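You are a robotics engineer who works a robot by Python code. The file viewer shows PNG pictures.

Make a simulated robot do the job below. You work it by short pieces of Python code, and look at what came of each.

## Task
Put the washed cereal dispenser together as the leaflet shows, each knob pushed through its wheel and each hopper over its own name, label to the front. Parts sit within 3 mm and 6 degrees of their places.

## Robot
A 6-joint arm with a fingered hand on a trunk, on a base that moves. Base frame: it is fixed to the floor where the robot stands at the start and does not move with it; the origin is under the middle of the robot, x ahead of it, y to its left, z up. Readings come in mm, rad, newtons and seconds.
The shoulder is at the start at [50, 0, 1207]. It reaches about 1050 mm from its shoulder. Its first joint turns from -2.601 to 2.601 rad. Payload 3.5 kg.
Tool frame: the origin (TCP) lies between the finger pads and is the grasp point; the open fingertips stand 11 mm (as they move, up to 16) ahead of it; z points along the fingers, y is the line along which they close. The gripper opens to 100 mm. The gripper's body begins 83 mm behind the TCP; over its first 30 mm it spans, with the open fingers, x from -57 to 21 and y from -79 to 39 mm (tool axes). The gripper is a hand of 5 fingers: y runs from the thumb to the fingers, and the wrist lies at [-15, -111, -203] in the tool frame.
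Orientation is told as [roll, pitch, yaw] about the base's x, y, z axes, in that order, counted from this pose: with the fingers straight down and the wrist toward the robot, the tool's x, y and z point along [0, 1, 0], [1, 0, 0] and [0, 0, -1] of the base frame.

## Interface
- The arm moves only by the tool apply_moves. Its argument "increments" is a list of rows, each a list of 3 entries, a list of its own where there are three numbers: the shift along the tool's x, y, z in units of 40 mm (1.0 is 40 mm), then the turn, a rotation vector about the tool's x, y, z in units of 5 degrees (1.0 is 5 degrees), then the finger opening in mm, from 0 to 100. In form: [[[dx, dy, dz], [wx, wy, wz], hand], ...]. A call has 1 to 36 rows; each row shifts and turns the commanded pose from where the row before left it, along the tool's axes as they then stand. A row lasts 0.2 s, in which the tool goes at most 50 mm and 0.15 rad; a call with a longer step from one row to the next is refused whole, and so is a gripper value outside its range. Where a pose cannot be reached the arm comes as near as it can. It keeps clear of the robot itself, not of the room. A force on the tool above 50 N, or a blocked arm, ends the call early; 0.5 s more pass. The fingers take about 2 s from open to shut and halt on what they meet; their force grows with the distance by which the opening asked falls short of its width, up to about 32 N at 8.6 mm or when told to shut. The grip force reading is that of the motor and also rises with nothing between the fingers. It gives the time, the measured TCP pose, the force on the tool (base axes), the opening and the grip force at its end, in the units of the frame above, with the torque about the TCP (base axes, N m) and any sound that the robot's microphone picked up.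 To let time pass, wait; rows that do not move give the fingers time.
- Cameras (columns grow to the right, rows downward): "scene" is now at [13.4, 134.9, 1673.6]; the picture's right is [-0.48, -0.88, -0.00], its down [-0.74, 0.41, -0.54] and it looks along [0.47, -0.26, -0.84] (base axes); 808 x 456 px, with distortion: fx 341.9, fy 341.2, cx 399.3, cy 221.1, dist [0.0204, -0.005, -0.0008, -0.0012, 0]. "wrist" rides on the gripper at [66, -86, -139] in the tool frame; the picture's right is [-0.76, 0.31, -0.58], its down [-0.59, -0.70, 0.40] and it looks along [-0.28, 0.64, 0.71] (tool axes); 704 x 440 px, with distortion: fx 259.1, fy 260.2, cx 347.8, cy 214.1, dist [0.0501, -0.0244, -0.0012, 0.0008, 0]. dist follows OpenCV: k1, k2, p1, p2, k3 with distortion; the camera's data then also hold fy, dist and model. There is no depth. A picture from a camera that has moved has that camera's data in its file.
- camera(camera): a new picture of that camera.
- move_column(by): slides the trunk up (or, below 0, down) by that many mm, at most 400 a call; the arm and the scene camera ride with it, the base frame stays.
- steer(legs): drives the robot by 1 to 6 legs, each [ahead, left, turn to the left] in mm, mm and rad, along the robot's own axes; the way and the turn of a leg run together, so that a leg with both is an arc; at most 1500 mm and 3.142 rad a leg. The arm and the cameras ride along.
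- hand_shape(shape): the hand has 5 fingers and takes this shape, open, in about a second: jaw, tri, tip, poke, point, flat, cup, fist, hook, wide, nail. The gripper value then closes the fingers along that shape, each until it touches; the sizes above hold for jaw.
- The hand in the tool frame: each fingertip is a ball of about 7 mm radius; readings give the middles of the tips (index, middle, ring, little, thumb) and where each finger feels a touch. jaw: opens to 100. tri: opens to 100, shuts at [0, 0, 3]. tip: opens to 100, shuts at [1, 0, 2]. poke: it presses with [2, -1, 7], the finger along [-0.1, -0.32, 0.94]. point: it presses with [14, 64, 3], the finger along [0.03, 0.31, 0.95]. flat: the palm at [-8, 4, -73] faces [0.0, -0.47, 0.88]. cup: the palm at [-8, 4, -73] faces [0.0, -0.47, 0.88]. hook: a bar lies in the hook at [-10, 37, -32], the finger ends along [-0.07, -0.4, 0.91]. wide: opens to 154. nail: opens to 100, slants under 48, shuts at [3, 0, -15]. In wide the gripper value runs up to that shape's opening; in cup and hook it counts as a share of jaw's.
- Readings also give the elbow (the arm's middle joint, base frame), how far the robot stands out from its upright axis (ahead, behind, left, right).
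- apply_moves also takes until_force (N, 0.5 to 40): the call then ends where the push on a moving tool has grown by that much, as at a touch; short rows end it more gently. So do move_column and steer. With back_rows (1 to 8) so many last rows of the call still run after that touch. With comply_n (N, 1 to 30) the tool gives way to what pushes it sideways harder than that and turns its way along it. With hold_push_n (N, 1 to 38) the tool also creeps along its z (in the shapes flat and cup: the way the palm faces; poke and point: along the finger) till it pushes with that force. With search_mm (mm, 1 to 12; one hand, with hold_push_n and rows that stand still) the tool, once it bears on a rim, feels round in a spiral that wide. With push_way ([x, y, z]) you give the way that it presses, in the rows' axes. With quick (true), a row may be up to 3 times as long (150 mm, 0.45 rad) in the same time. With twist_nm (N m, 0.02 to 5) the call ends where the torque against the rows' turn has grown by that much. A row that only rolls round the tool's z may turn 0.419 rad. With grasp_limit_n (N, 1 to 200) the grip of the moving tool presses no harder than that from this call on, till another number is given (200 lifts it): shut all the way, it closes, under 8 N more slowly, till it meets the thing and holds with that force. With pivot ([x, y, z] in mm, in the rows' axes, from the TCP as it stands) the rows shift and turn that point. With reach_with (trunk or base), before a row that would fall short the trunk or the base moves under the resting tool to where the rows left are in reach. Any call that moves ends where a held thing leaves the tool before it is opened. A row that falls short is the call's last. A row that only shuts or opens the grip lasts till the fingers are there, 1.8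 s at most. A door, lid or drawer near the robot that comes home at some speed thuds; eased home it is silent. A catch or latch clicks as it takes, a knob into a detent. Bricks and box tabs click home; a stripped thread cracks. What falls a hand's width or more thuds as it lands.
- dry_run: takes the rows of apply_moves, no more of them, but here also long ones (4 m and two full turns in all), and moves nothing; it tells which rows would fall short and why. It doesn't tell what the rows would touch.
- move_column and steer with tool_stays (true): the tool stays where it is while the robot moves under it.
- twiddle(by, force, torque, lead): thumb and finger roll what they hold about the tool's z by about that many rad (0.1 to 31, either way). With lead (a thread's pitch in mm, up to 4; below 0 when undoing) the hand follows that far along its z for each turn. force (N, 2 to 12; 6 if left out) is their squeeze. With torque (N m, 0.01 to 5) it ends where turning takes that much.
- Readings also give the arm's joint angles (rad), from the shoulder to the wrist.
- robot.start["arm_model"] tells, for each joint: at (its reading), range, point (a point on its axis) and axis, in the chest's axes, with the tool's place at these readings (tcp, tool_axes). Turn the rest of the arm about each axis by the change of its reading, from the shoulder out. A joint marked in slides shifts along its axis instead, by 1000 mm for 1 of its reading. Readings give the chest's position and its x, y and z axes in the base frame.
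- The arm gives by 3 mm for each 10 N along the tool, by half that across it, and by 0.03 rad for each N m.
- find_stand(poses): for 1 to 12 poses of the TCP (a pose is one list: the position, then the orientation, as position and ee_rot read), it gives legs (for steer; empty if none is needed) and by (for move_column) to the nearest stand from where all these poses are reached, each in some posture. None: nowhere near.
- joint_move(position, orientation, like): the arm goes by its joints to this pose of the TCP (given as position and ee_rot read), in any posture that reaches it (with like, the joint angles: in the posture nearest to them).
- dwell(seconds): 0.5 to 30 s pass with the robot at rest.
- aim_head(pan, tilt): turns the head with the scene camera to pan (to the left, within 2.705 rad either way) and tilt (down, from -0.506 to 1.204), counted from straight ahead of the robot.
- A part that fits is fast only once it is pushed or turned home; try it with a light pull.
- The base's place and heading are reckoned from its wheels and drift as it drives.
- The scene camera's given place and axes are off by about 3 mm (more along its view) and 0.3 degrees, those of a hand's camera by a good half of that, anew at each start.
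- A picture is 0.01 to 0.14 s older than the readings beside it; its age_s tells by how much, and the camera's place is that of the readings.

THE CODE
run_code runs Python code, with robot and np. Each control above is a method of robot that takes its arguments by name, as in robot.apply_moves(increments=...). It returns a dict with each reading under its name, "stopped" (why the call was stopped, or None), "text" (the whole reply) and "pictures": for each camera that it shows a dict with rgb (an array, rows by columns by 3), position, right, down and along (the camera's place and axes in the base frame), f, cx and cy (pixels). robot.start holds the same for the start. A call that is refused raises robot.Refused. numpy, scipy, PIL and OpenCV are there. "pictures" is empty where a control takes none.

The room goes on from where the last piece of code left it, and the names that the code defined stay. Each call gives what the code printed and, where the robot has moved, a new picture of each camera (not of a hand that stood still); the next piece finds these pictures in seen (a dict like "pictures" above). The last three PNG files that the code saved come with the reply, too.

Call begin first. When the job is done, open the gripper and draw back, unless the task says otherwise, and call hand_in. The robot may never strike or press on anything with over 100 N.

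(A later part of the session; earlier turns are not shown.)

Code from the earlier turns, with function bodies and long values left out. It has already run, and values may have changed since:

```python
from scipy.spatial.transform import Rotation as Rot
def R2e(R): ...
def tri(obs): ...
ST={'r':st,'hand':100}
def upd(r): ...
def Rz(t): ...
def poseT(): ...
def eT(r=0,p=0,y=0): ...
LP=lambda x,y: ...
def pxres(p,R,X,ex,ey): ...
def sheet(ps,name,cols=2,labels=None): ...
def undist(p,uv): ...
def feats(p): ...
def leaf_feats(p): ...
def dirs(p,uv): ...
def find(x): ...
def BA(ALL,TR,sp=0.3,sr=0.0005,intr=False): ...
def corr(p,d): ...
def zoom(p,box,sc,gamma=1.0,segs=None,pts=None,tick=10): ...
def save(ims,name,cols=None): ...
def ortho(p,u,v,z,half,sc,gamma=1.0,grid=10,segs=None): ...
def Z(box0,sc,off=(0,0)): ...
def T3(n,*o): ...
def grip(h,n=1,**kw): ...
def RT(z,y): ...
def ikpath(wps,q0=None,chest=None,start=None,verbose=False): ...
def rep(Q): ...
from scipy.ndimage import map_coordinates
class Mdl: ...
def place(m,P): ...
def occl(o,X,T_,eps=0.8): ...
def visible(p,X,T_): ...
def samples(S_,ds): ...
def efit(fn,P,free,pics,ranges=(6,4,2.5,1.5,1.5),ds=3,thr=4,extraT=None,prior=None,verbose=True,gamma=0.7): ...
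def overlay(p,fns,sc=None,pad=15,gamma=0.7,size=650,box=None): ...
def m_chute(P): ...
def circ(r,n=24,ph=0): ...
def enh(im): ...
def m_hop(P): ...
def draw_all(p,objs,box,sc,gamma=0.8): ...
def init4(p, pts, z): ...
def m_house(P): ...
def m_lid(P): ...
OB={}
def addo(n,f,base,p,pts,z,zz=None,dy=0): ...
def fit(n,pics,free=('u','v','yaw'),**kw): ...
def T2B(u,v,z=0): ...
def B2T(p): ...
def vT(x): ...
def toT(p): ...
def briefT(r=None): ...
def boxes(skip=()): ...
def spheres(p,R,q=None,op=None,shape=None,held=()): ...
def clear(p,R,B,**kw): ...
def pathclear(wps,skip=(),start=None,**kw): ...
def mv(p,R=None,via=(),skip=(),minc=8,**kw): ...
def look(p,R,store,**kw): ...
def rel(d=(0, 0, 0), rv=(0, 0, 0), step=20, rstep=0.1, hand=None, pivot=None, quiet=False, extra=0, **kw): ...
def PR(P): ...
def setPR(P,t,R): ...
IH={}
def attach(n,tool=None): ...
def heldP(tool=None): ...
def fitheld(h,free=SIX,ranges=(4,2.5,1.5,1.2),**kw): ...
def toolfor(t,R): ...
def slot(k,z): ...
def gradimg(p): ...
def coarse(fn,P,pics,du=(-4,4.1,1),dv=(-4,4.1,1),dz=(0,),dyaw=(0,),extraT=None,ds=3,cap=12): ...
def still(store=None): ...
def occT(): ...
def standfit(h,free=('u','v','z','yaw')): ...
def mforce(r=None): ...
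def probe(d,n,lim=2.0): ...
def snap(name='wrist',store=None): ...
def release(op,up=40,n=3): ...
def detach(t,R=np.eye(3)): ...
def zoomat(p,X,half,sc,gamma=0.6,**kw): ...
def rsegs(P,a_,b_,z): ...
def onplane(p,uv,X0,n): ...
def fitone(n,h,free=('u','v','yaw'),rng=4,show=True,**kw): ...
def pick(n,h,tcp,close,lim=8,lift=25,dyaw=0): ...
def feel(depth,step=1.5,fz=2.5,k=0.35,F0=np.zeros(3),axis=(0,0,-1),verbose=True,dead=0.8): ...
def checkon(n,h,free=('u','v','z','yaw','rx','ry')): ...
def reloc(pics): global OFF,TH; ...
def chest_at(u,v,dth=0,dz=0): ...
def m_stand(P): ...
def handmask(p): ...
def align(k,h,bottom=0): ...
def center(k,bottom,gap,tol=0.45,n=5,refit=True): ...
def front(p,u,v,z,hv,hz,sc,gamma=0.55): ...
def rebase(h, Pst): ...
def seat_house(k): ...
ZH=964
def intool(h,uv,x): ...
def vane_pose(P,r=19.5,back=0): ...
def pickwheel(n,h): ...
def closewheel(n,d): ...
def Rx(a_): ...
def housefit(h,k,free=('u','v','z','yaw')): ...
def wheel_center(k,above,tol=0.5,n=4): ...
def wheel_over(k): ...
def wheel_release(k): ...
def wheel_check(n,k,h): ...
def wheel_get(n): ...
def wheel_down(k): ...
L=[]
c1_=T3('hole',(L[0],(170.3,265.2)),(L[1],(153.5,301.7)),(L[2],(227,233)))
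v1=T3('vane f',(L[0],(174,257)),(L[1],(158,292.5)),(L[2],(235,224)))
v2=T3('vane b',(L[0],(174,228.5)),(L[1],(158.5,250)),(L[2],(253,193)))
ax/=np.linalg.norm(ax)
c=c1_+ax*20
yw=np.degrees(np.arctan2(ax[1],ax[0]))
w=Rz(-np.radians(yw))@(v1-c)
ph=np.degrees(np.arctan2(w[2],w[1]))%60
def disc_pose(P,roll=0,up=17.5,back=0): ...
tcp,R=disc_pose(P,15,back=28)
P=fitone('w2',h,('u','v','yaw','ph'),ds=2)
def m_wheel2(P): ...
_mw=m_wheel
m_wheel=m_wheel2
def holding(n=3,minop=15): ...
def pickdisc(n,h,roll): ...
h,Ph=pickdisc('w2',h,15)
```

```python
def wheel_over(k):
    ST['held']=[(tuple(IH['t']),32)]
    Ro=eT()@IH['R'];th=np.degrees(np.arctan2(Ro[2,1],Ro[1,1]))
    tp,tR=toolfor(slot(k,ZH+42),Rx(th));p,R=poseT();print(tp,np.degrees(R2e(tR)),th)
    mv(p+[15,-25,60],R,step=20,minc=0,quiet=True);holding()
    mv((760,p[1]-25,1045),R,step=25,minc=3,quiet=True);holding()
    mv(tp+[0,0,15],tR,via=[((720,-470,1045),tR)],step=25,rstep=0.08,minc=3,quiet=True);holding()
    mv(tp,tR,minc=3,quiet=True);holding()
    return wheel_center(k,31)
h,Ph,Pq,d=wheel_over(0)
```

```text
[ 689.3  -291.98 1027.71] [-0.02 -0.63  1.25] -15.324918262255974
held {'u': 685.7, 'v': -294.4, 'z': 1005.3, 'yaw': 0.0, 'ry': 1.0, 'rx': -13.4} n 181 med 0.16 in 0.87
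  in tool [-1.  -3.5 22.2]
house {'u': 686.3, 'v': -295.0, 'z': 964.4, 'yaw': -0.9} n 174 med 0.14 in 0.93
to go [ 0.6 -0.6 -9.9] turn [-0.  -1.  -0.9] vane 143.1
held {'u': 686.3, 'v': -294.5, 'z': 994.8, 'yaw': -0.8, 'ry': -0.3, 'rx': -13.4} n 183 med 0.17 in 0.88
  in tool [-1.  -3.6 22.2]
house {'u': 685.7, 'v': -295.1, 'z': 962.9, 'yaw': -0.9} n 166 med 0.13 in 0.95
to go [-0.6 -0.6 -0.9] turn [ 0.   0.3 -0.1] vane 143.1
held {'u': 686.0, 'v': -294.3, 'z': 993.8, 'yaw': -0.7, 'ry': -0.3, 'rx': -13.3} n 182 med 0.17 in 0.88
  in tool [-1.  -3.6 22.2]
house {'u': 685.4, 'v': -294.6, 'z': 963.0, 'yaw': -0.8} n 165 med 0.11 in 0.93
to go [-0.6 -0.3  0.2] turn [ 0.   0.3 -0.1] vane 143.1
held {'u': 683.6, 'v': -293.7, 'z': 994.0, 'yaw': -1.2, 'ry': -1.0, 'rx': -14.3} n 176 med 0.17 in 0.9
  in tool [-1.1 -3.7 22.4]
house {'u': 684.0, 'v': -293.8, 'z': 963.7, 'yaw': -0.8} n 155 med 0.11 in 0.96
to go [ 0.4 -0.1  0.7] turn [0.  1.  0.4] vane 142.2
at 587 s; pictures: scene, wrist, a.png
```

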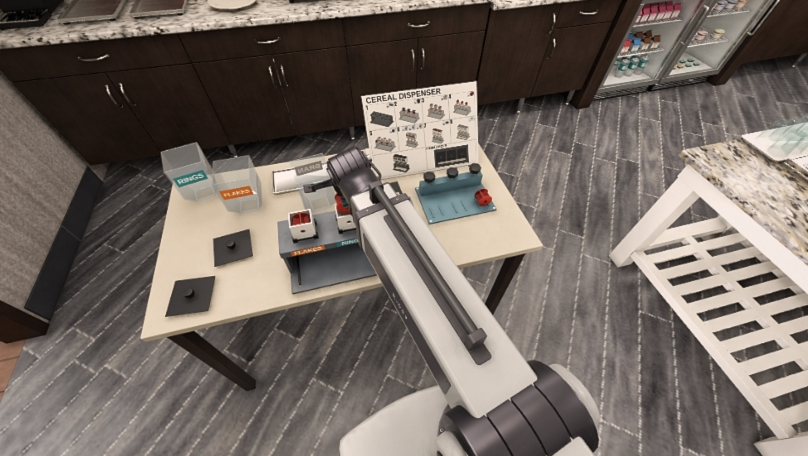

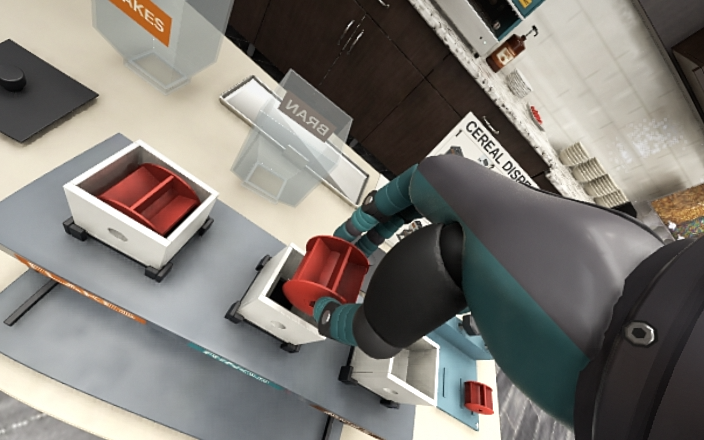

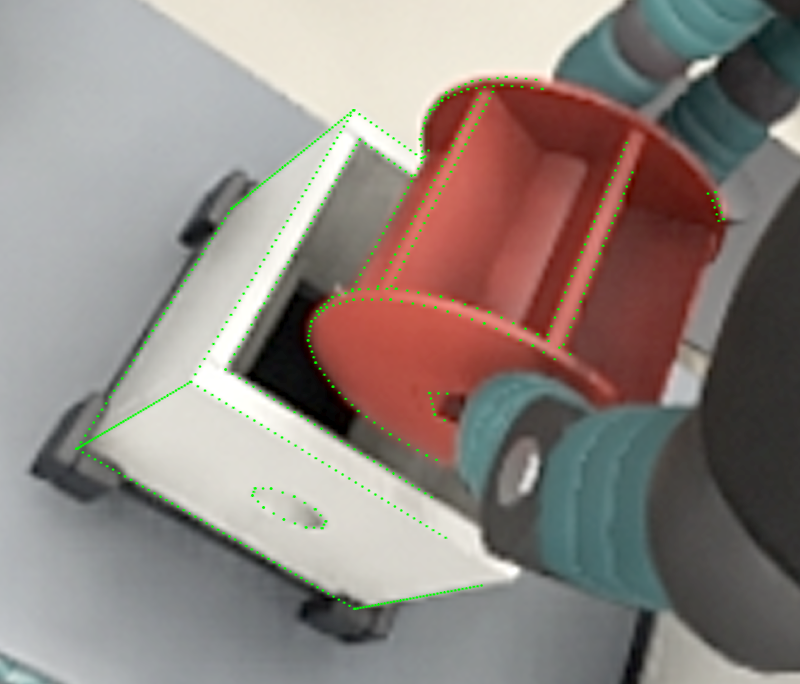

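```python
def wheel_down(k):
    a_=feel(33,step=2.2,fz=2,F0=np.array([0,0,-0.3]),verbose=True)
    if a_[1]: print(feel(10,step=1.2,fz=1.2,F0=np.array([0,0,-0.3]),verbose=True))
    holding();h=still();Ph=heldP(h['tool']);Pq=housefit(h,k);dd=PR(Ph)[0]-PR(Pq)[0]
    print('wheel rel. housing top',dd.round(1));briefT()
    save(overlay(h,[m_wheel(Ph),m_house(Pq)],pad=15,size=800),'a.png');return dd
dd=wheel_down(0)
```

```text
2.2 [ 687.5 -294.  1015.7] F [ 0.   0.1 -0.1] Tq [-0.02  0.04 -0.01] op 33.1 
4.4 [ 688.1 -293.6 1012.6] F [-0. -0.  0.] Tq [ 0.01 -0.01  0.01] op 33.1 
6.6 [ 688.3 -293.2 1009.2] F [-0.  -0.3 -0. ] Tq [-0.02 -0.   -0.03] op 33.1 
8.8 [ 688.3 -292.8 1008.8] F [0.1 0.2 0. ] Tq [ 0.   -0.01  0.02] op 32.5 
11.0 [ 686.9 -293.1 1006.9] F [-0.2  0.4  0.3] Tq [-0.    0.02 -0.01] op 32.2 
13.2 [ 688.9 -292.9 1003.9] F [-0.2  0.3 -0.1] Tq [0.   0.03 0.03] op 32.2 
15.4 [ 687.2 -292.9 1002. ] F [0.1 0.  0.2] Tq [-0.02 -0.05 -0.02] op 32.2 
17.6 [ 687.4 -292.9  999.1] F [-0.  -0.3  0. ] Tq [ 0.01 -0.01  0.  ] op 32.2 
19.8 [ 687.8 -293.6  996.6] F [ 0.  -0.1 -0.2] Tq [0. 0. 0.] op 32.7 
22.0 [ 687.6 -292.6  995.1] F [0.1 0.2 0. ] Tq [ 0.01  0.01 -0.01] op 31.6 
24.2 [ 687.9 -294.   993.9] F [-0.1 -0.2  0.1] Tq [-0.01  0.03  0.  ] op 31.5 
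26.4 [ 688.4 -293.7  991.7] F [ 0.4  0.  -0.2] Tq [-0.04 -0.01 -0.01] op 31.5 
28.6 [ 687.6 -292.5  988.6] F [-0.  -0.   0.1] Tq [-0.02  0.02  0.01] op 31.8 
30.8 [ 686.  -293.5  986. ] F [-0.1 -0.2  0.2] Tq [-0.02  0.01 -0.01] op 31.8 
33.0 [ 687.9 -294.4  984.9] F [ 0.3  0.2 -0. ] Tq [0.   0.   0.03] op 31.8 
1.2 [ 687.7 -292.7  982.6] F [ 0.   0.2 -0. ] Tq [-0.02 -0.01 -0.02] op 32.2 
2.4 [ 687.9 -292.7  981. ] F [0.2 0.  0.1] Tq [-0.    0.02  0.01] op 33.4 
3.6 [ 689.  -293.   979.8] F [-0.3 -0.1  0. ] Tq [-0.02 -0.    0.04] op 33.6 
4.8 [ 688.7 -292.4  978.5] F [-0.3 -0.1 -0.2] Tq [0.01 0.02 0.04] op 33.6 
6.0 [ 688.4 -292.5  978.1] F [-0.1  0.3  0.2] Tq [-0.01 -0.    0.02] op 33.6 
7.2 [ 687.7 -291.9  977.2] F [0.1 0.3 2.3] Tq [-0.    0.06 -0.06] op 33.7 
(7.2, False)
house {'u': 686.1, 'v': -295.1, 'z': 963.8, 'yaw': -0.5} n 125 med 0.15 in 0.95
wheel rel. housing top [-0.3  1.1 -8.8]
T [ 687.7 -291.9  977.2] rpy [ 0.2 -1.7  0.2] F [0.6 1.2 2.1] Tq [ 0.    0.04 -0.03] op 33.7 gf 10.3 q [-0.24  1.51  0.    0.03 -0.19 -0.86  0.31] 
    mean force: [0.42, 0.31, 2.17]
    touch: [[8.3, 17.3, 3.1], [-9.1, 17.0, 4.3], -, -, [0.0, -24.9, 4.5]]
at 611 s; pictures: scene, wrist, a.png
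```

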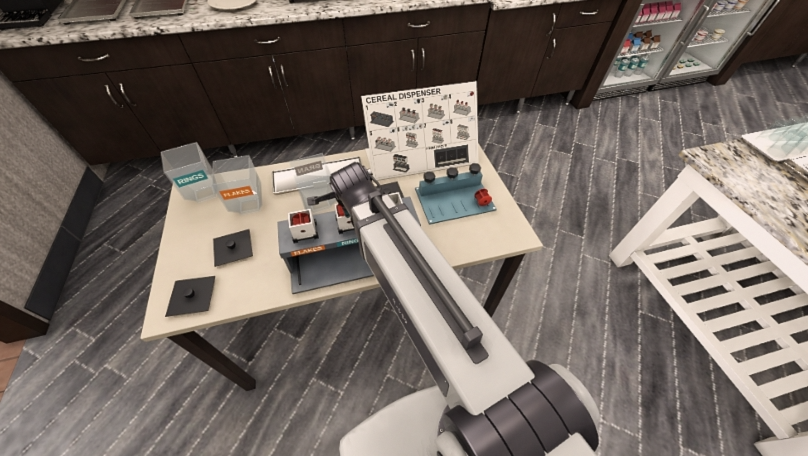

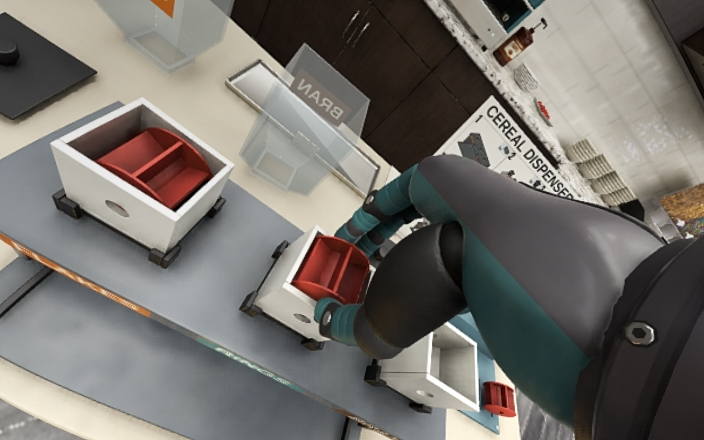

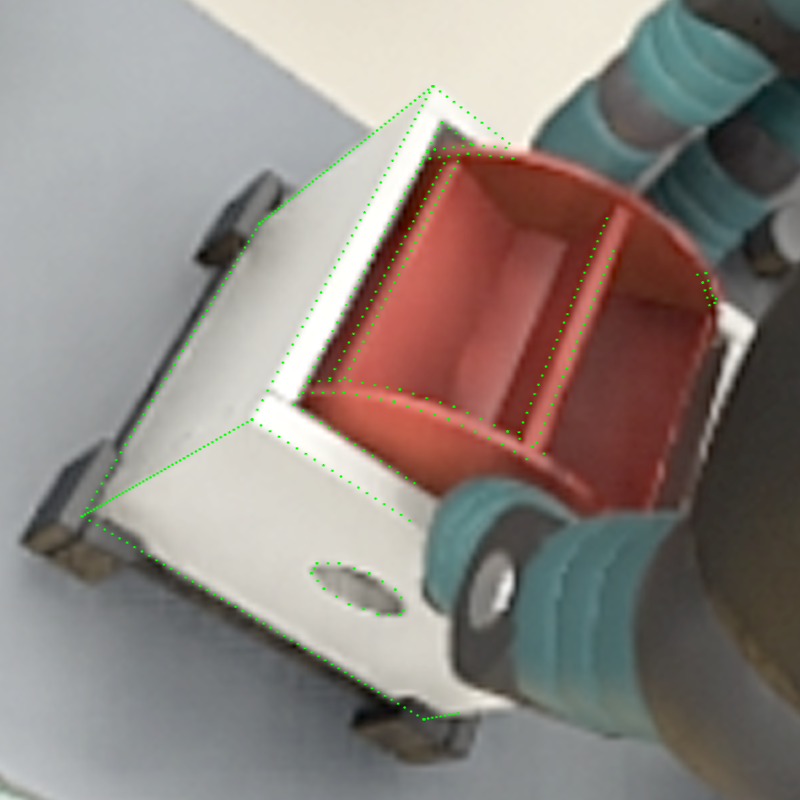

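```python
def wheel_release(k):
    Ph=heldP();ph=(Ph['rx']+Ph['ph'])%60
    rel((0,0,1),quiet=True);release(50,up=35);detach(slot(k,ZH-26.5));n=[x for x in OB][-1];OB[n][1].update(ph=ph,rx=0,ry=0,yaw=0);return n
def wheel_check(n,k,h):
    Pq=housefit(h,k);ex=m_house(Pq)[1];best=None
    for ph in np.arange(0,60,10):
        P=dict(OB[n][1],u=Pq['u'],v=Pq['v'],z=Pq['z']-26.5,yaw=Pq['yaw'],inner=1,ph=ph)
        P=efit(m_wheel,P,['u','ph'],[h],ranges=(3,2,1.2),ds=2,extraT=ex,verbose=False,prior={'u':2})
        S_,T_=m_wheel(P);si,tt=samples(S_,2);X=S_[si,0]+(S_[si,1]-S_[si,0])*tt[:,None];ok,uv=visible(h,X,np.vstack([T_,ex]));gx,gy=gradimg(h)
        g=np.sqrt(np.linalg.norm(gx,axis=2)**2+np.linalg.norm(gy,axis=2)**2);sc=np.sqrt(map_coordinates(g,[uv[ok,1],uv[ok,0]],order=1)).mean()
        if best is None or sc>best[0]: best=(sc,P)
    P=best[1];print(n,'rel. housing u',round(P['u']-Pq['u'],1),'ph',round(P['ph']%60,1))
    OB[n][1]['ph']=P['ph']%60;return overlay(h,[m_wheel(P),m_house(Pq)],size=700)
n=wheel_release(0)
h=look(slot(0,1000)+[40,-70,0],eT(0,0,-20),None,via=[(slot(0,1030),poseT()[1])]);save(wheel_check(n,0,h),'a.png')
```

```text
T [ 687.6 -292.3  977.5] rpy [ 0.2 -1.8  0.3] F [ 0.4  1.1 -0.5] Tq [ 0.   -0.01 -0.02] op 50.8 gf 0.0 q [-0.24  1.51  0.    0.02 -0.19 -0.85  0.31] 
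    mean force: [0.07, 0.16, -0.08]
house {'u': 684.2, 'v': -294.8, 'z': 964.1, 'yaw': -0.4} n 152 med 0.15 in 0.89
w2 rel. housing u 0.5 ph 20.8
at 617 s; pictures: scene, wrist, a.png
```

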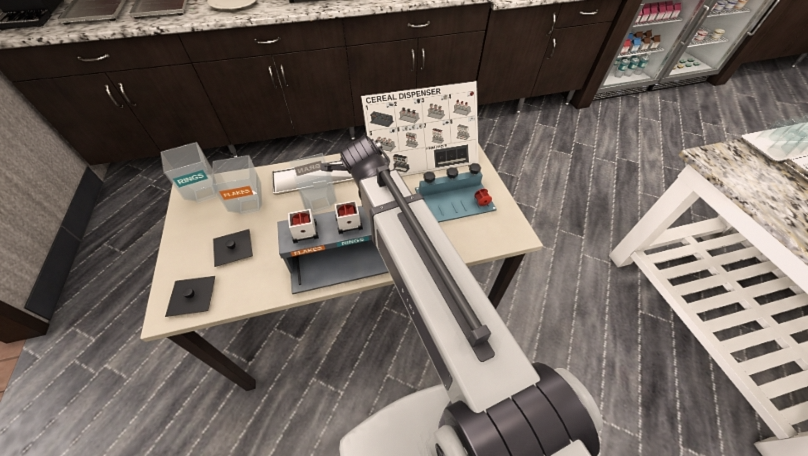

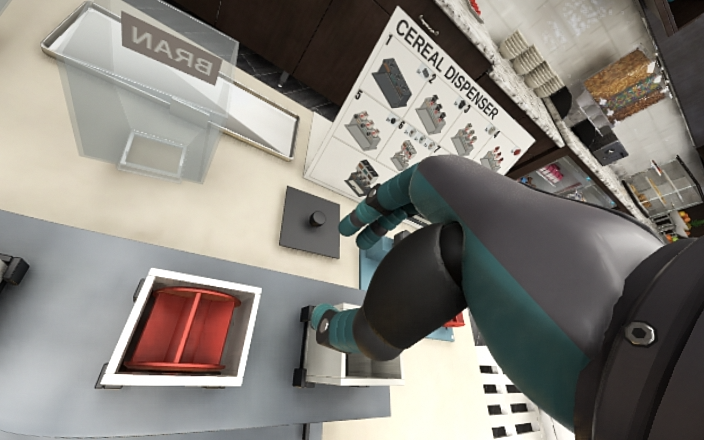

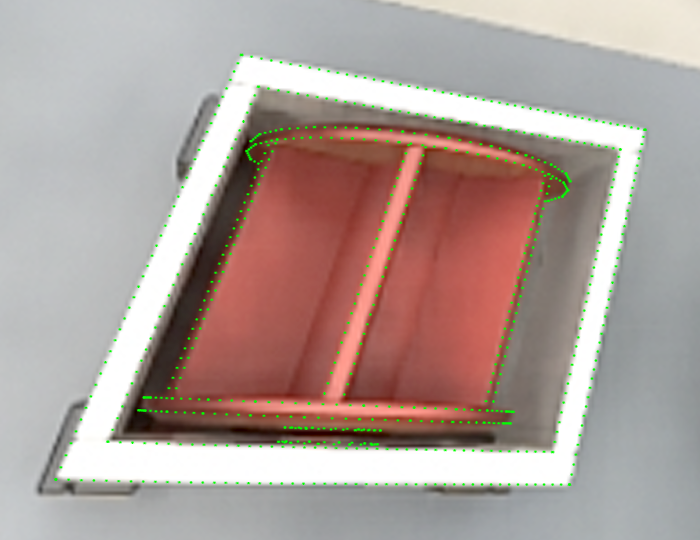

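```python
grip(52);P=OB['w3'][1];tcp,R=disc_pose(P,0,back=30)
h=look(tcp,R,None,via=[((740,-560,1030),eT()),(tcp+[-10,0,140],R)]);P=fitone('w3',h,('u','v','yaw','ph'),ds=2)
h,Ph=pickdisc('w3',h,0)
```

```text
w3 {'u': 770.9, 'v': -771.2, 'yaw': -0.1, 'ph': 2.8} n 251 med 0.26 in 0.74
w3 {'u': 771.7, 'v': -771.1, 'yaw': -0.2, 'ph': 3.3} n 234 med 0.28 in 0.75
T [ 774.3 -771.   811.3] rpy [ 0.1  0.3 -0.1] F [0.9 0.1 0. ] Tq [-0.02 -0.05 -0.02] op 51.9 gf 0.0 q [ 0.55  1.3   0.    0.23  0.46 -0.78 -0.79] 
w3 {'u': 771.6, 'v': -771.1} n 212 med 0.33 in 0.69
left [-0.5 -0.2 -0.5]
T [ 773.9 -771.2  811.3] rpy [ 0.1  0.3 -0.1] F [ 0.1 -0.3 -0.1] Tq [-0.    0.01  0.04] op 33.7 gf 9.6 q [ 0.55  1.3   0.    0.23  0.46 -0.78 -0.79] 
    mean force: [-0.12, -0.01, 0.19]
    touch: [[7.9, 17.8, 4.3], [-7.9, 17.7, 3.4], -, -, [-0.3, -23.3, 2.9]]
T [ 773.3 -770.2  833.4] rpy [ 0.1  0.3 -0.1] F [1.2 0.3 0.5] Tq [ 0.   -0.01 -0.01] op 33.8 gf 10.0 q [ 0.55  1.32  0.    0.22  0.44 -0.81 -0.77] 
    touch: [[8.2, 18.0, 3.7], [-8.2, 18.2, 3.9], -, -, [-0.7, -22.9, 3.2]]
held {'u': 767.4, 'v': -769.3, 'z': 814.6, 'yaw': -0.4, 'ry': 0.9, 'ph': 1.8} n 159 med 0.2 in 0.77
  in tool [ 0.2 -4.3 18.3]
at 630 s; pictures: scene, wrist, a.png
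```

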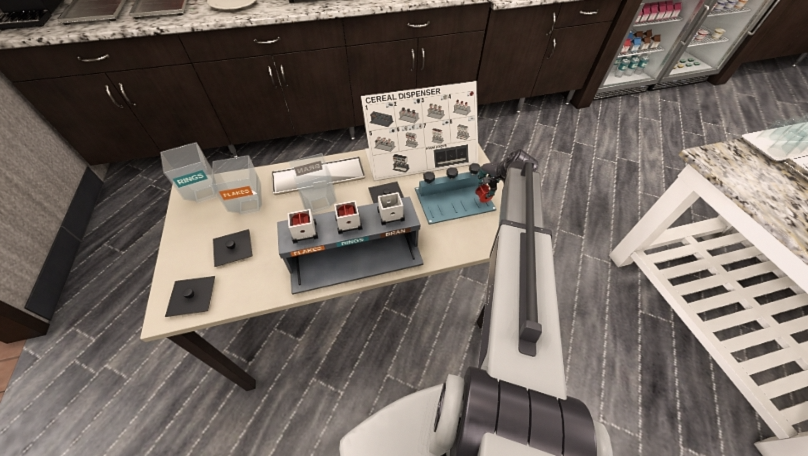

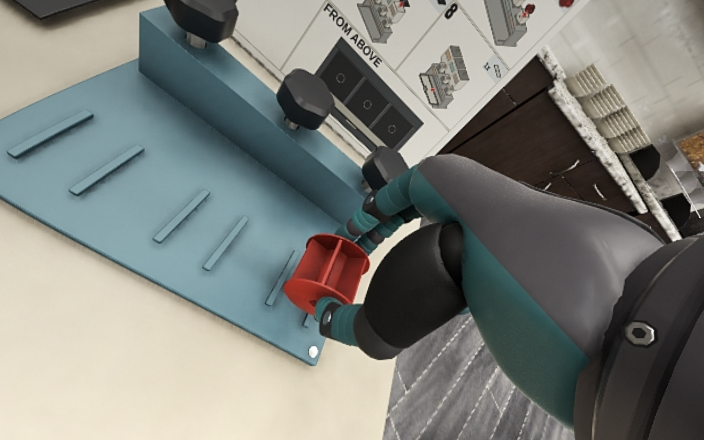

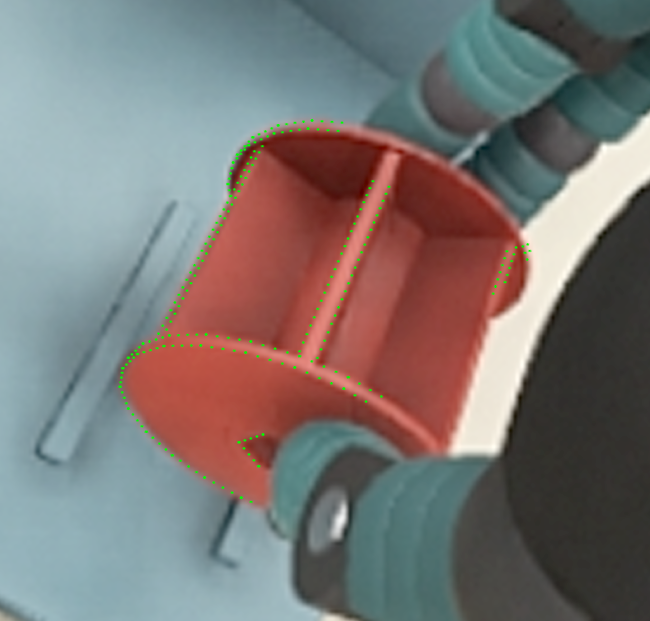

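```python
holding()
h,Ph,Pq,d=wheel_over(-1)
if np.abs(d[:2]).max()<0.9: dd=wheel_down(-1)
```

```text
[ 690.27 -418.71 1024.37] [-0.   -0.58  0.31] -0.07090044282825148
held {'u': 686.2, 'v': -416.7, 'z': 1006.1, 'yaw': -0.4, 'ry': -0.4, 'rx': 2.0} n 173 med 0.25 in 0.84
  in tool [ 0.8 -4.2 19.1]
house {'u': 684.8, 'v': -418.4, 'z': 964.2, 'yaw': -0.1} n 157 med 0.12 in 0.93
to go [ -1.3  -1.7 -10.9] turn [0.  0.4 0.3] vane 123.8
held {'u': 684.9, 'v': -418.8, 'z': 995.4, 'yaw': -0.4, 'ry': -0.5, 'rx': 1.8} n 172 med 0.27 in 0.81
  in tool [ 0.8 -4.3 18.8]
house {'u': 684.8, 'v': -418.6, 'z': 964.6, 'yaw': 0.0} n 140 med 0.12 in 0.94
to go [-0.1  0.1  0.2] turn [-0.   0.5  0.5] vane 123.6
2.2 [ 689.7 -420.  1011.5] F [0.2 0.3 0.3] Tq [-0.03  0.03 -0.02] op 34.2 
4.4 [ 690.  -419.8 1008.8] F [ 0.1 -0.3  0.3] Tq [-0.01 -0.02 -0.04] op 34.2 
6.6 [ 689.6 -420.6 1006.3] F [-0.1  0.   0.1] Tq [-0.01 -0.03 -0.02] op 34.2 
8.8 [ 689.5 -420.1 1005.7] F [ 0.3 -0.3 -0.3] Tq [0.02 0.04 0.  ] op 34.2 
11.0 [ 687.5 -420.5 1003.2] F [-0.3 -0.  -0.1] Tq [-0.02  0.02  0.  ] op 34.2 
13.2 [ 688.5 -419.4 1000.4] F [-0.1 -0.2 -0.1] Tq [ 0.02 -0.01 -0.03] op 32.0 
15.4 [ 688.9 -420.   997.9] F [-0.2  0.1 -0.3] Tq [0.01 0.   0.03] op 31.7 
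17.6 [ 688.8 -418.9  995.8] F [ 0.  -0.   0.2] Tq [-0.04  0.03  0.  ] op 30.8 
19.8 [ 688.9 -420.2  993.9] F [-0.  -0.3  0.1] Tq [-0.01  0.01 -0.01] op 33.0 
22.0 [ 688.9 -420.1  992.5] F [ 0.2 -0.   0.1] Tq [-0.01 -0.01  0.02] op 33.3 
24.2 [ 689.3 -420.9  989.9] F [-0.4 -0.2 -0.2] Tq [0.02 0.   0.  ] op 33.3 
26.4 [ 688.5 -418.5  986.7] F [ 0.2 -0.1 -0.2] Tq [-0.02  0.02 -0.01] op 33.3 
28.6 [ 689.9 -419.9  985. ] F [0.  0.  0.1] Tq [ 0.    0.03 -0.01] op 33.3 
30.8 [ 690.4 -419.3  981.9] F [ 0.  -0.  -0.4] Tq [-0.01 -0.03 -0.03] op 33.3 
33.0 [ 690.6 -421.2  980.8] F [-0.3 -0.2  0.1] Tq [ 0.04  0.02 -0.04] op 33.0 
1.2 [ 689.4 -420.3  979.5] F [0.1 0.  0.3] Tq [ 0.   -0.01  0.01] op 33.1 
2.4 [ 690.4 -420.9  978.2] F [-0.  0. -0.] Tq [-0.01 -0.   -0.02] op 33.1 
3.6 [ 689.8 -420.2  977.5] F [-0.2  0.1  0.3] Tq [-0.01 -0.01  0.02] op 32.6 
4.8 [ 689.6 -420.6  977.1] F [-0.1  0.7  1.6] Tq [-0.02  0.05  0.01] op 32.7 
(4.8, False)
house {'u': 685.9, 'v': -419.6, 'z': 964.3, 'yaw': -0.1} n 124 med 0.11 in 0.95
wheel rel. housing top [ 0.6  0.1 -6.3]
T [ 689.6 -420.6  977.1] rpy [ 0.  -0.5  0.2] F [-0.8  1.   1.2] Tq [-0.04  0.04 -0.01] op 32.7 gf 10.4 q [ 0.01  1.51  0.    0.02  0.02 -0.86 -0.03] 
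    mean force: [0.34, 0.57, 1.58]
    touch: [[9.3, 17.0, 3.3], [-9.3, 16.8, 4.4], -, -, [0.0, -25.9, 4.2]]
at 662 s; pictures: scene, wrist, a.png
```

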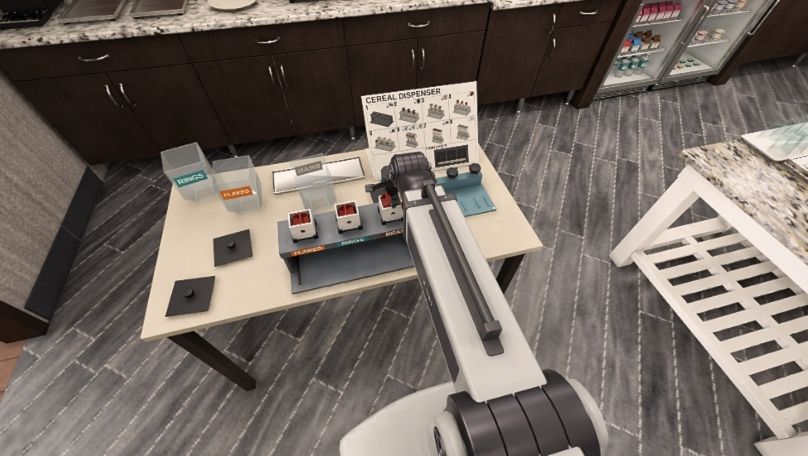

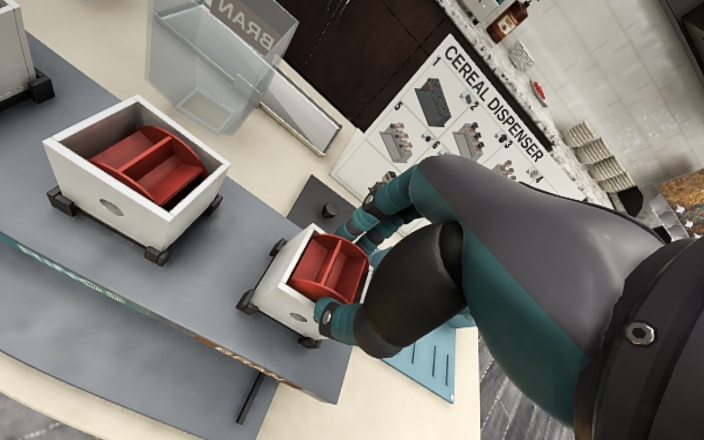

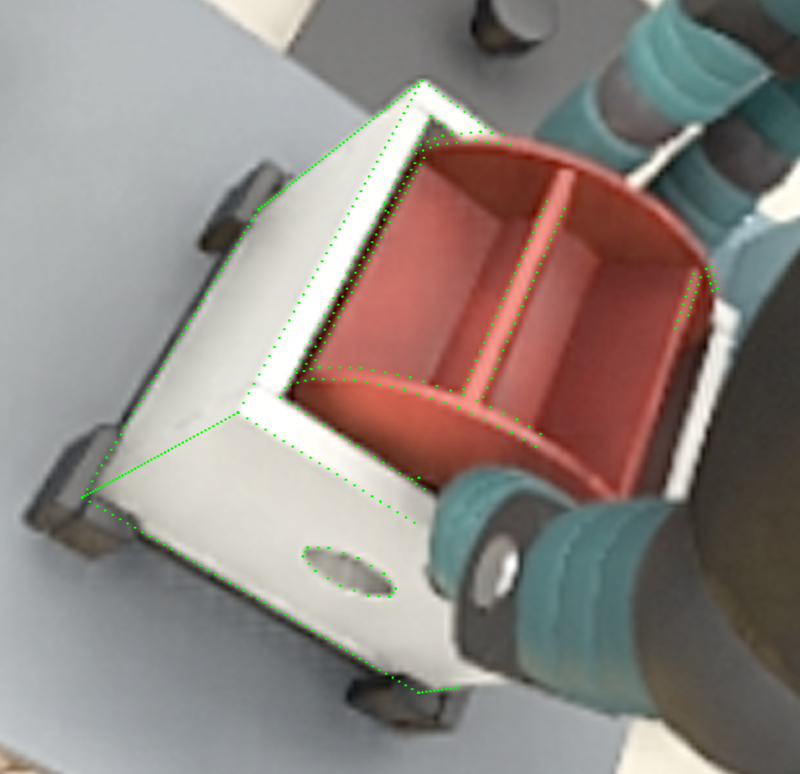

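```python
n=wheel_release(-1)
h=look(slot(-1,1000)+[40,-70,0],eT(0,0,-20),None,via=[(slot(-1,1030),poseT()[1])]);save(wheel_check(n,-1,h),'a.png')
KV=[]
look((800,-660,850),eT(0,-15,0),KV,via=[((780,-640,1000),eT(0,0,0))]);look((800,-760,850),eT(0,-15,0),KV);look((800,-850,850),eT(0,-15,0),KV)
look((880,-700,900),eT(0,5,0),KV,via=[((820,-800,910),eT())])
sheet(KV,'b.png',2)
```

```text
T [ 689.4 -420.4  976.2] rpy [ 0.  -0.5  0.2] F [0.  0.3 0.9] Tq [-0.02  0.01  0.01] op 52.7 gf 0.2 q [ 0.01  1.51  0.    0.02  0.02 -0.86 -0.03] 
    mean force: [0.11, 0.06, 0.8]
house {'u': 684.3, 'v': -418.9, 'z': 964.6, 'yaw': 0.0} n 149 med 0.17 in 0.93
w3 rel. housing u -0.9 ph 49.8
Traceback (most recent call last):
  File "code98", line 5, in <module>
    look((800,-660,850),eT(0,-15,0),KV,via=[((780,-640,1000),eT(0,0,0))]);look((800,-760,850),eT(0,-15,0),KV);look((800,-850,850),eT(0,-15,0),KV)
    ~~~~^^^^^^^^^^^^^^^^^^^^^^^^^^^^^^^^^^^^^^^^^^^^^^^^^^^^^^^^^^^^^^^^^
  File "code35", line 3, in look
    mv(p,R,quiet=True,**kw);upd(robot.dwell(seconds=0.5));return snap(store=store)
    ~~^^^^^^^^^^^^^^^^^^^^^
  File "code34", line 76, in mv
    if c[0]<minc: raise RuntimeError('clearance %s'%(c,))
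                  ^^^^^^^^^^^^^^^^^^^^^^^^^^^^^^^^^^^^^^^
RuntimeError: clearance (5.3, 'knobs', [8.0, 32.0, 3.0], [800.0, -660.0, 850.0])
at 667 s; pictures: scene, wrist, a.png
```

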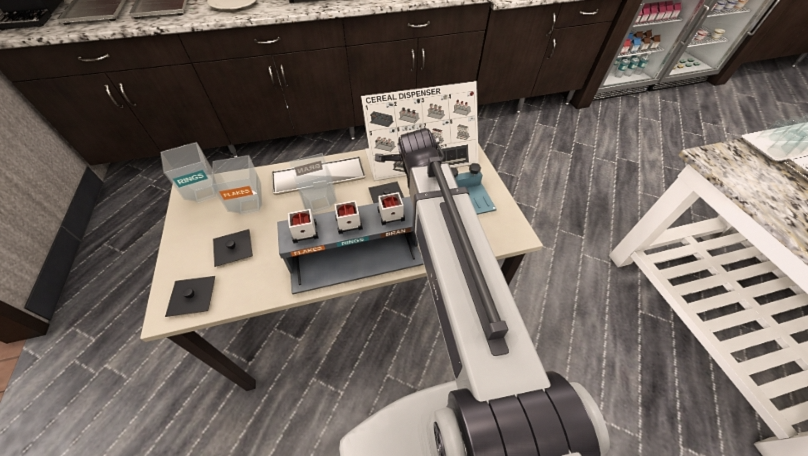

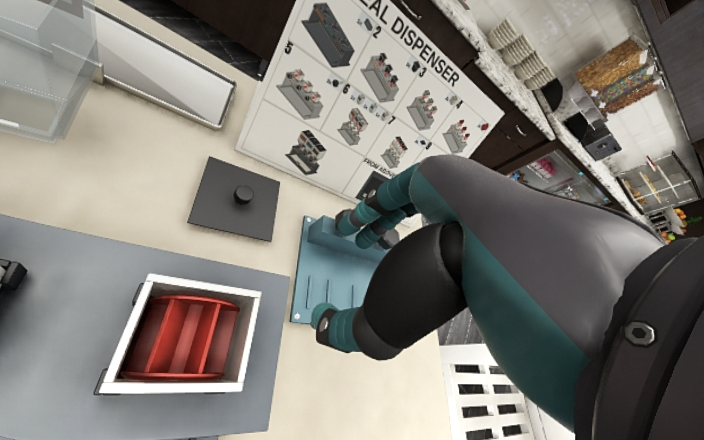

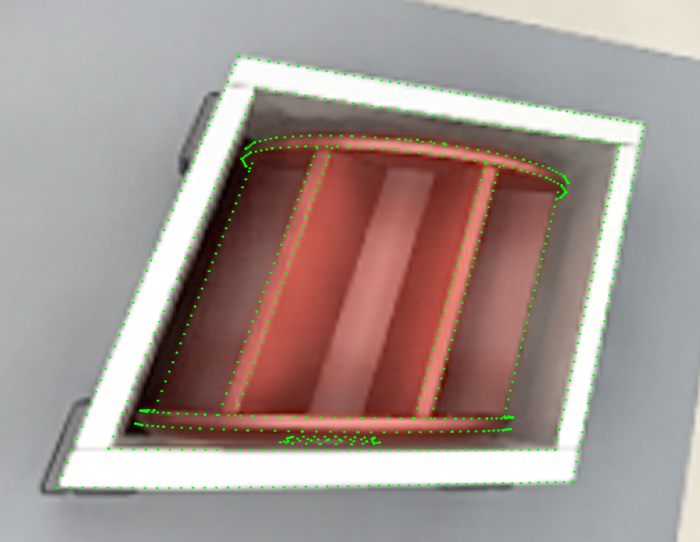

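```python
KV=[]
look((780,-680,835),eT(0,-20,0),KV,via=[((760,-660,1000),eT(0,0,0))]);look((780,-770,835),eT(0,-20,0),KV);look((780,-850,835),eT(0,-20,0),KV)
look((880,-720,905),eT(0,5,0),KV,via=[((790,-800,910),eT())])
sheet(KV,'a.png',2)
```

```text
at 677 s; pictures: scene, wrist, a.png
```

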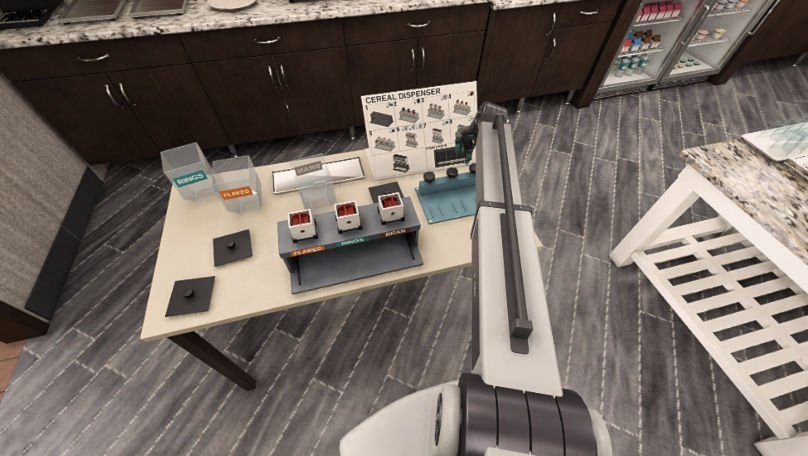

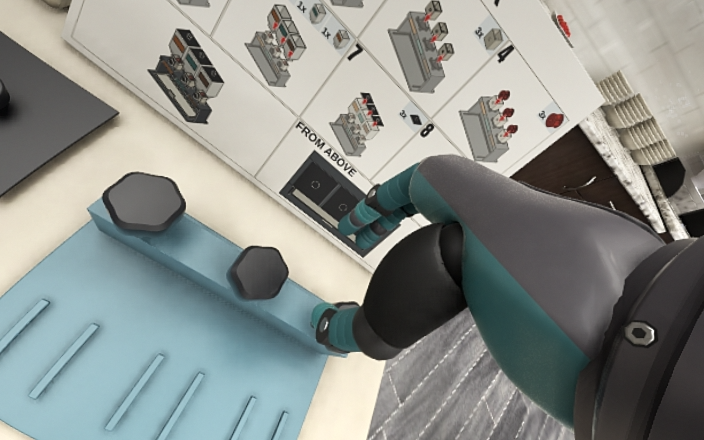

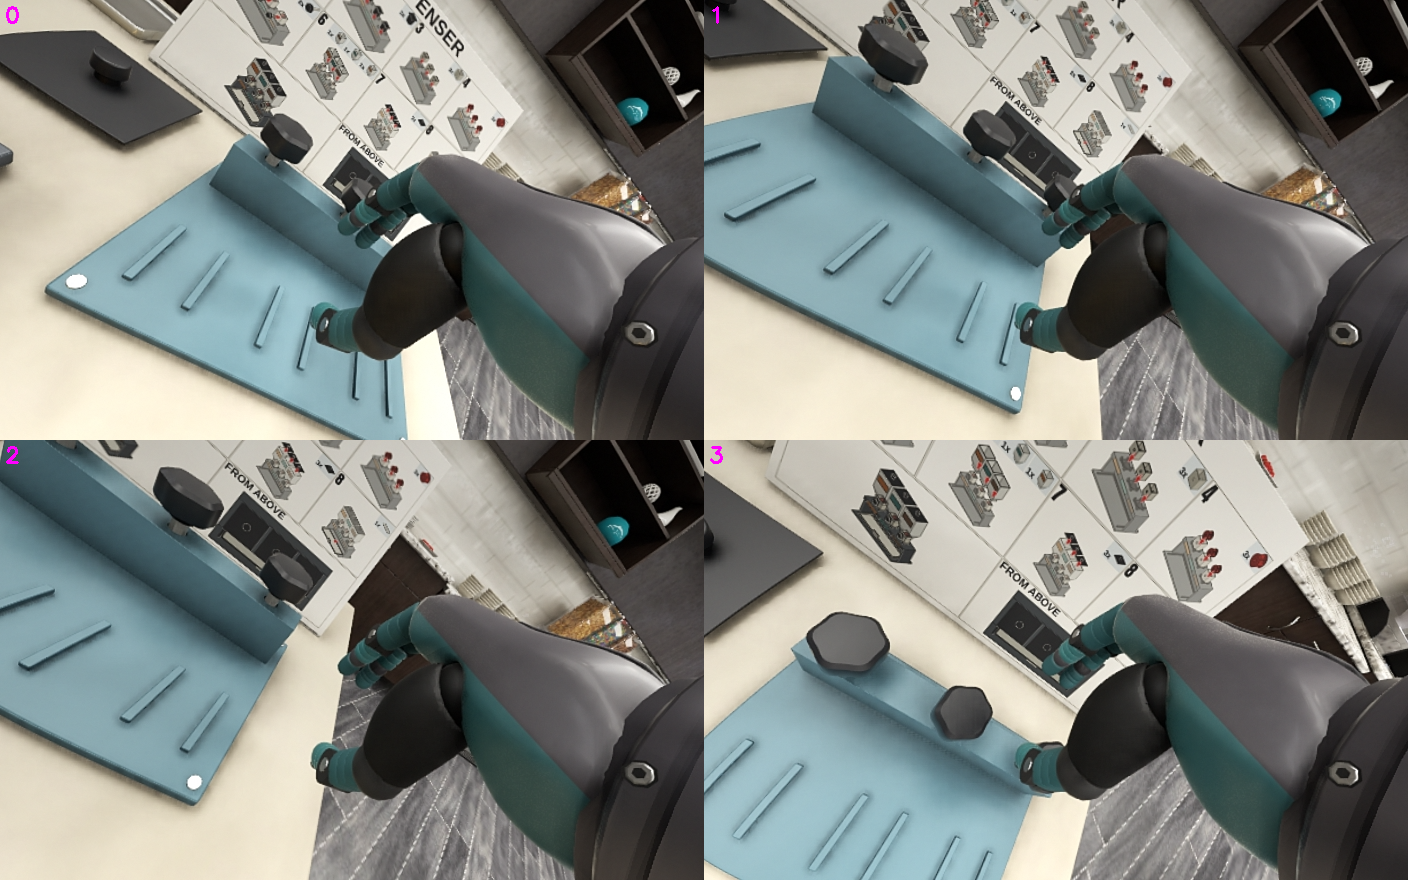

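```python
save([zoom(KV[0],(245,100,325,180),7,0.6),zoom(KV[1],(145,20,230,105),6.6,0.6),zoom(KV[2],(145,20,230,105),6.6,0.6),zoom(KV[3],(95,160,195,245),5.6,0.6),zoom(KV[3],(218,235,298,315),7,0.6),zoom(KV[2],(240,100,320,180),7,0.6)],'a.png',3)
print(tri([(KV[0],(291,129)),(KV[1],(190,44)),(KV[3],(144,199))]),tri([(KV[1],(291,126)),(KV[2],(190,46)),(KV[3],(260,271))]))
```

```text
(array([ 865.47, -597.26,  850.01]), [1.3, 1.3, 1.4]) (array([ 864.03, -683.43,  852.37]), [0.6, 0.9, 1.1])
at 677 s; pictures: a.png
```

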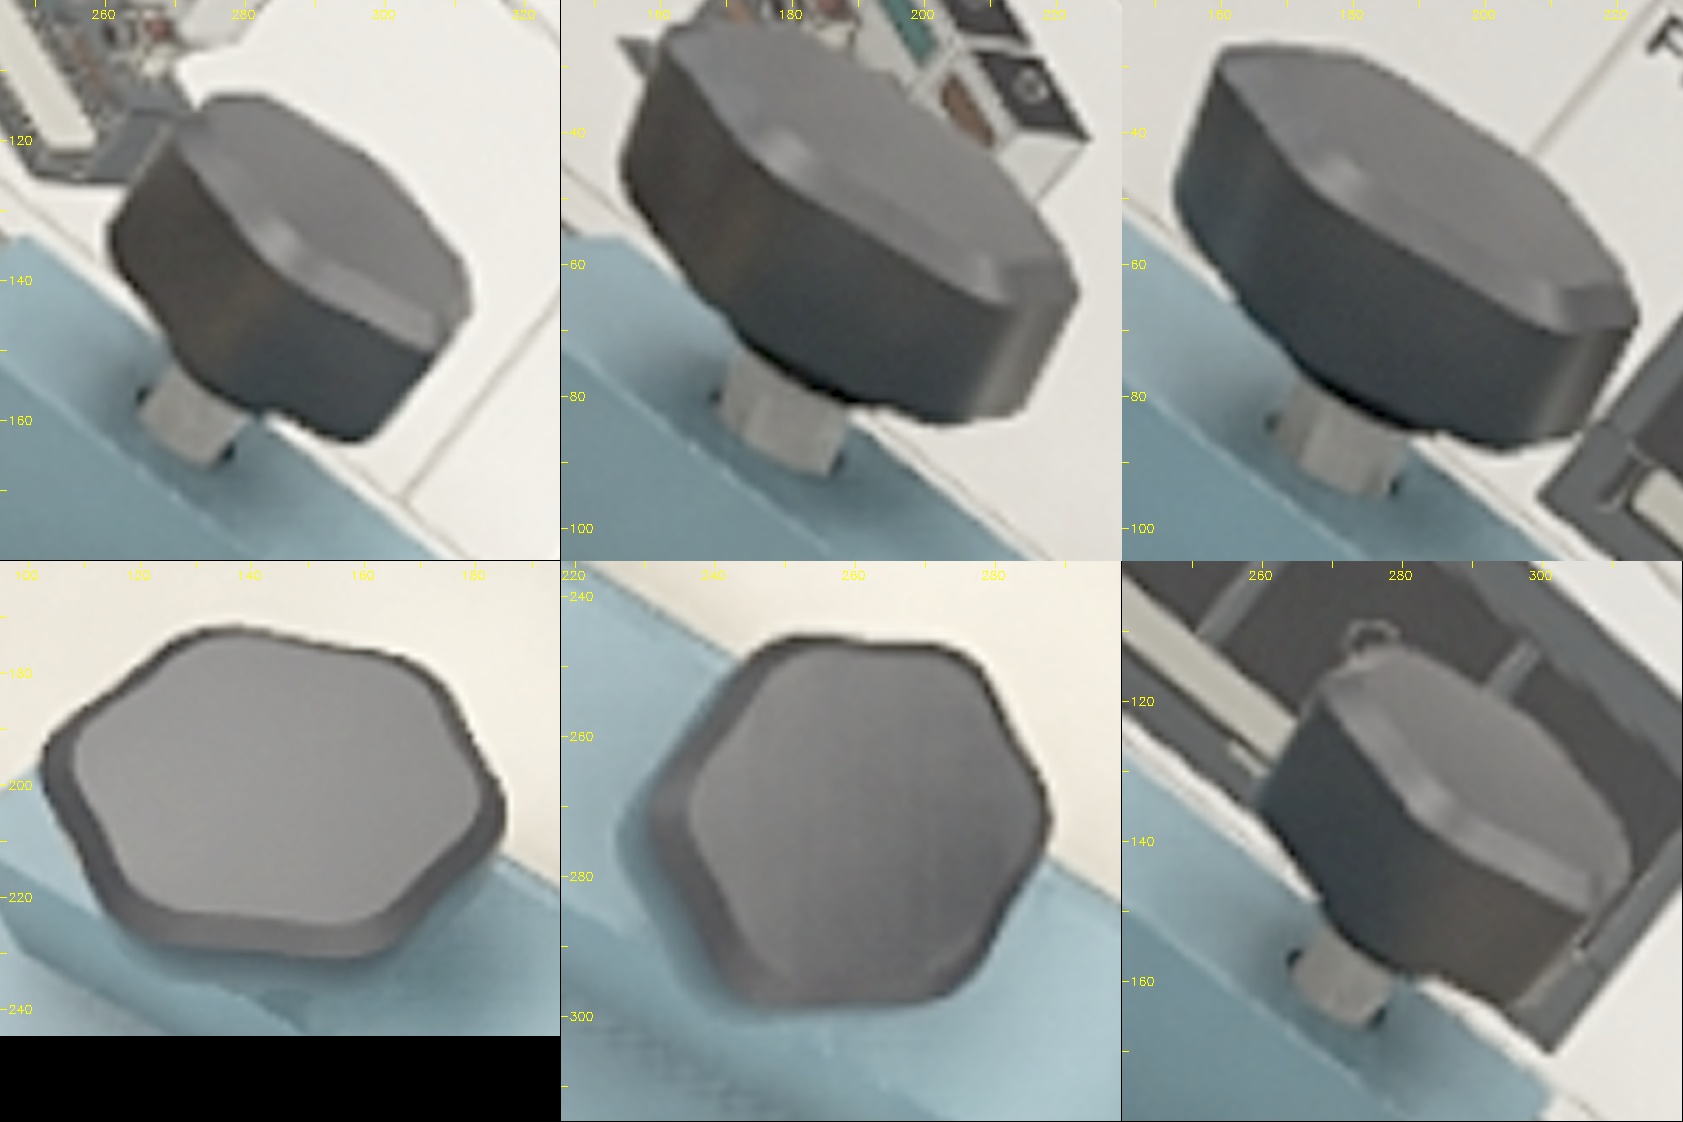

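```python
def m_knob(P):
    m=Mdl();th=np.arange(36)*2*np.pi/36;rr=P['r0']+P['r1']*np.cos(6*th)
    lp=lambda dr,z:[((r_-dr)*np.cos(t),(r_-dr)*np.sin(t),z) for r_,t in zip(rr,th)]
    A_=lp(P['cw'],0);B_=lp(0,-P['ch']);C_=lp(0,-P['H']);m.loop(A_);m.loop(B_);m.loop(C_);m.walls(A_,B_,False);m.walls(B_,C_,False)
    for L_,z in ((A_,0),(C_,-P['H'])): m.T+=[((0,0,z),L_[i],L_[(i+1)%36]) for i in range(36)]
    z0=-P['H']-P['col'];z1=-P['SL']
    D_=[(x,y,-P['H']) for x,y in circ(P['cr'],12)];E_=[(x,y,z0) for x,y in circ(P['cr'],12)];m.walls(D_,E_,False);m.cap(E_)
    F_=[(x,y,z0) for x,y in circ(P['sr'],6,np.radians(P['sph']))];G_=[(x,y,z1) for x,y in circ(P['sr'],6,np.radians(P['sph']))];m.walls(F_,G_,True)
    if P.get('tip',0):
        H_=[(x,y,z1-P['tl']) for x,y in circ(P['tr'],6,np.radians(P['sph']))];m.walls(G_,H_,True);m.loop(H_);m.cap(H_)
    return place(m,P)
PK=dict(u=865,v=-598,z=851.5,yaw=0,r0=17.5,r1=1.0,cw=2,ch=2,H=15,col=4,cr=9,sr=5.8,sph=0,SL=29)
def bestyaw(P,pics,yaws,**kw): return coarse(m_knob,P,pics,(-4,4.1,0.7),(-4,4.1,0.7),dyaw=yaws,ds=2,**kw)
for n,v,pics in (('k1',-598,[KV[3],KV[1],KV[0]]),('k2',-683,[KV[3],KV[2],KV[1]]),('k3',-768,[KV[2]])):
    P=bestyaw(dict(PK,v=v),pics[:1],np.arange(0,60,5));OB[n]=(m_knob,P)
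    fit(n,pics,('u','v','z','yaw','r0','r1','cw','ch','H','sr') if n!='k3' else ('u','v','yaw'),ranges=(2.5,1.5,1.2),ds=2)
save([overlay(KV[i],m_knob(OB[n][1]),size=500,pad=6) for n,i in (('k1',3),('k1',1),('k1',0),('k2',3),('k2',2),('k3',2))],'a.png',3)
```

```text
k1 {'u': 867.1, 'v': -598.8, 'z': 852.7, 'yaw': -0.3, 'r0': 17.7, 'r1': 1.0, 'cw': 0.8, 'ch': 4.2, 'H': 17.9, 'sr': 8.9} n 144 med 0.2 in 0.83
k2 {'u': 868.8, 'v': -686.4, 'z': 852.3, 'yaw': 7.2, 'r0': 17.1, 'r1': 0.5, 'cw': 0.8, 'ch': 4.5, 'H': 15.9, 'sr': 5.1} n 95 med 0.37 in 0.73
k3 {'u': 862.0, 'v': -769.1, 'yaw': 61.7} n 44 med 0.21 in 0.75
at 677 s; pictures: a.png
```

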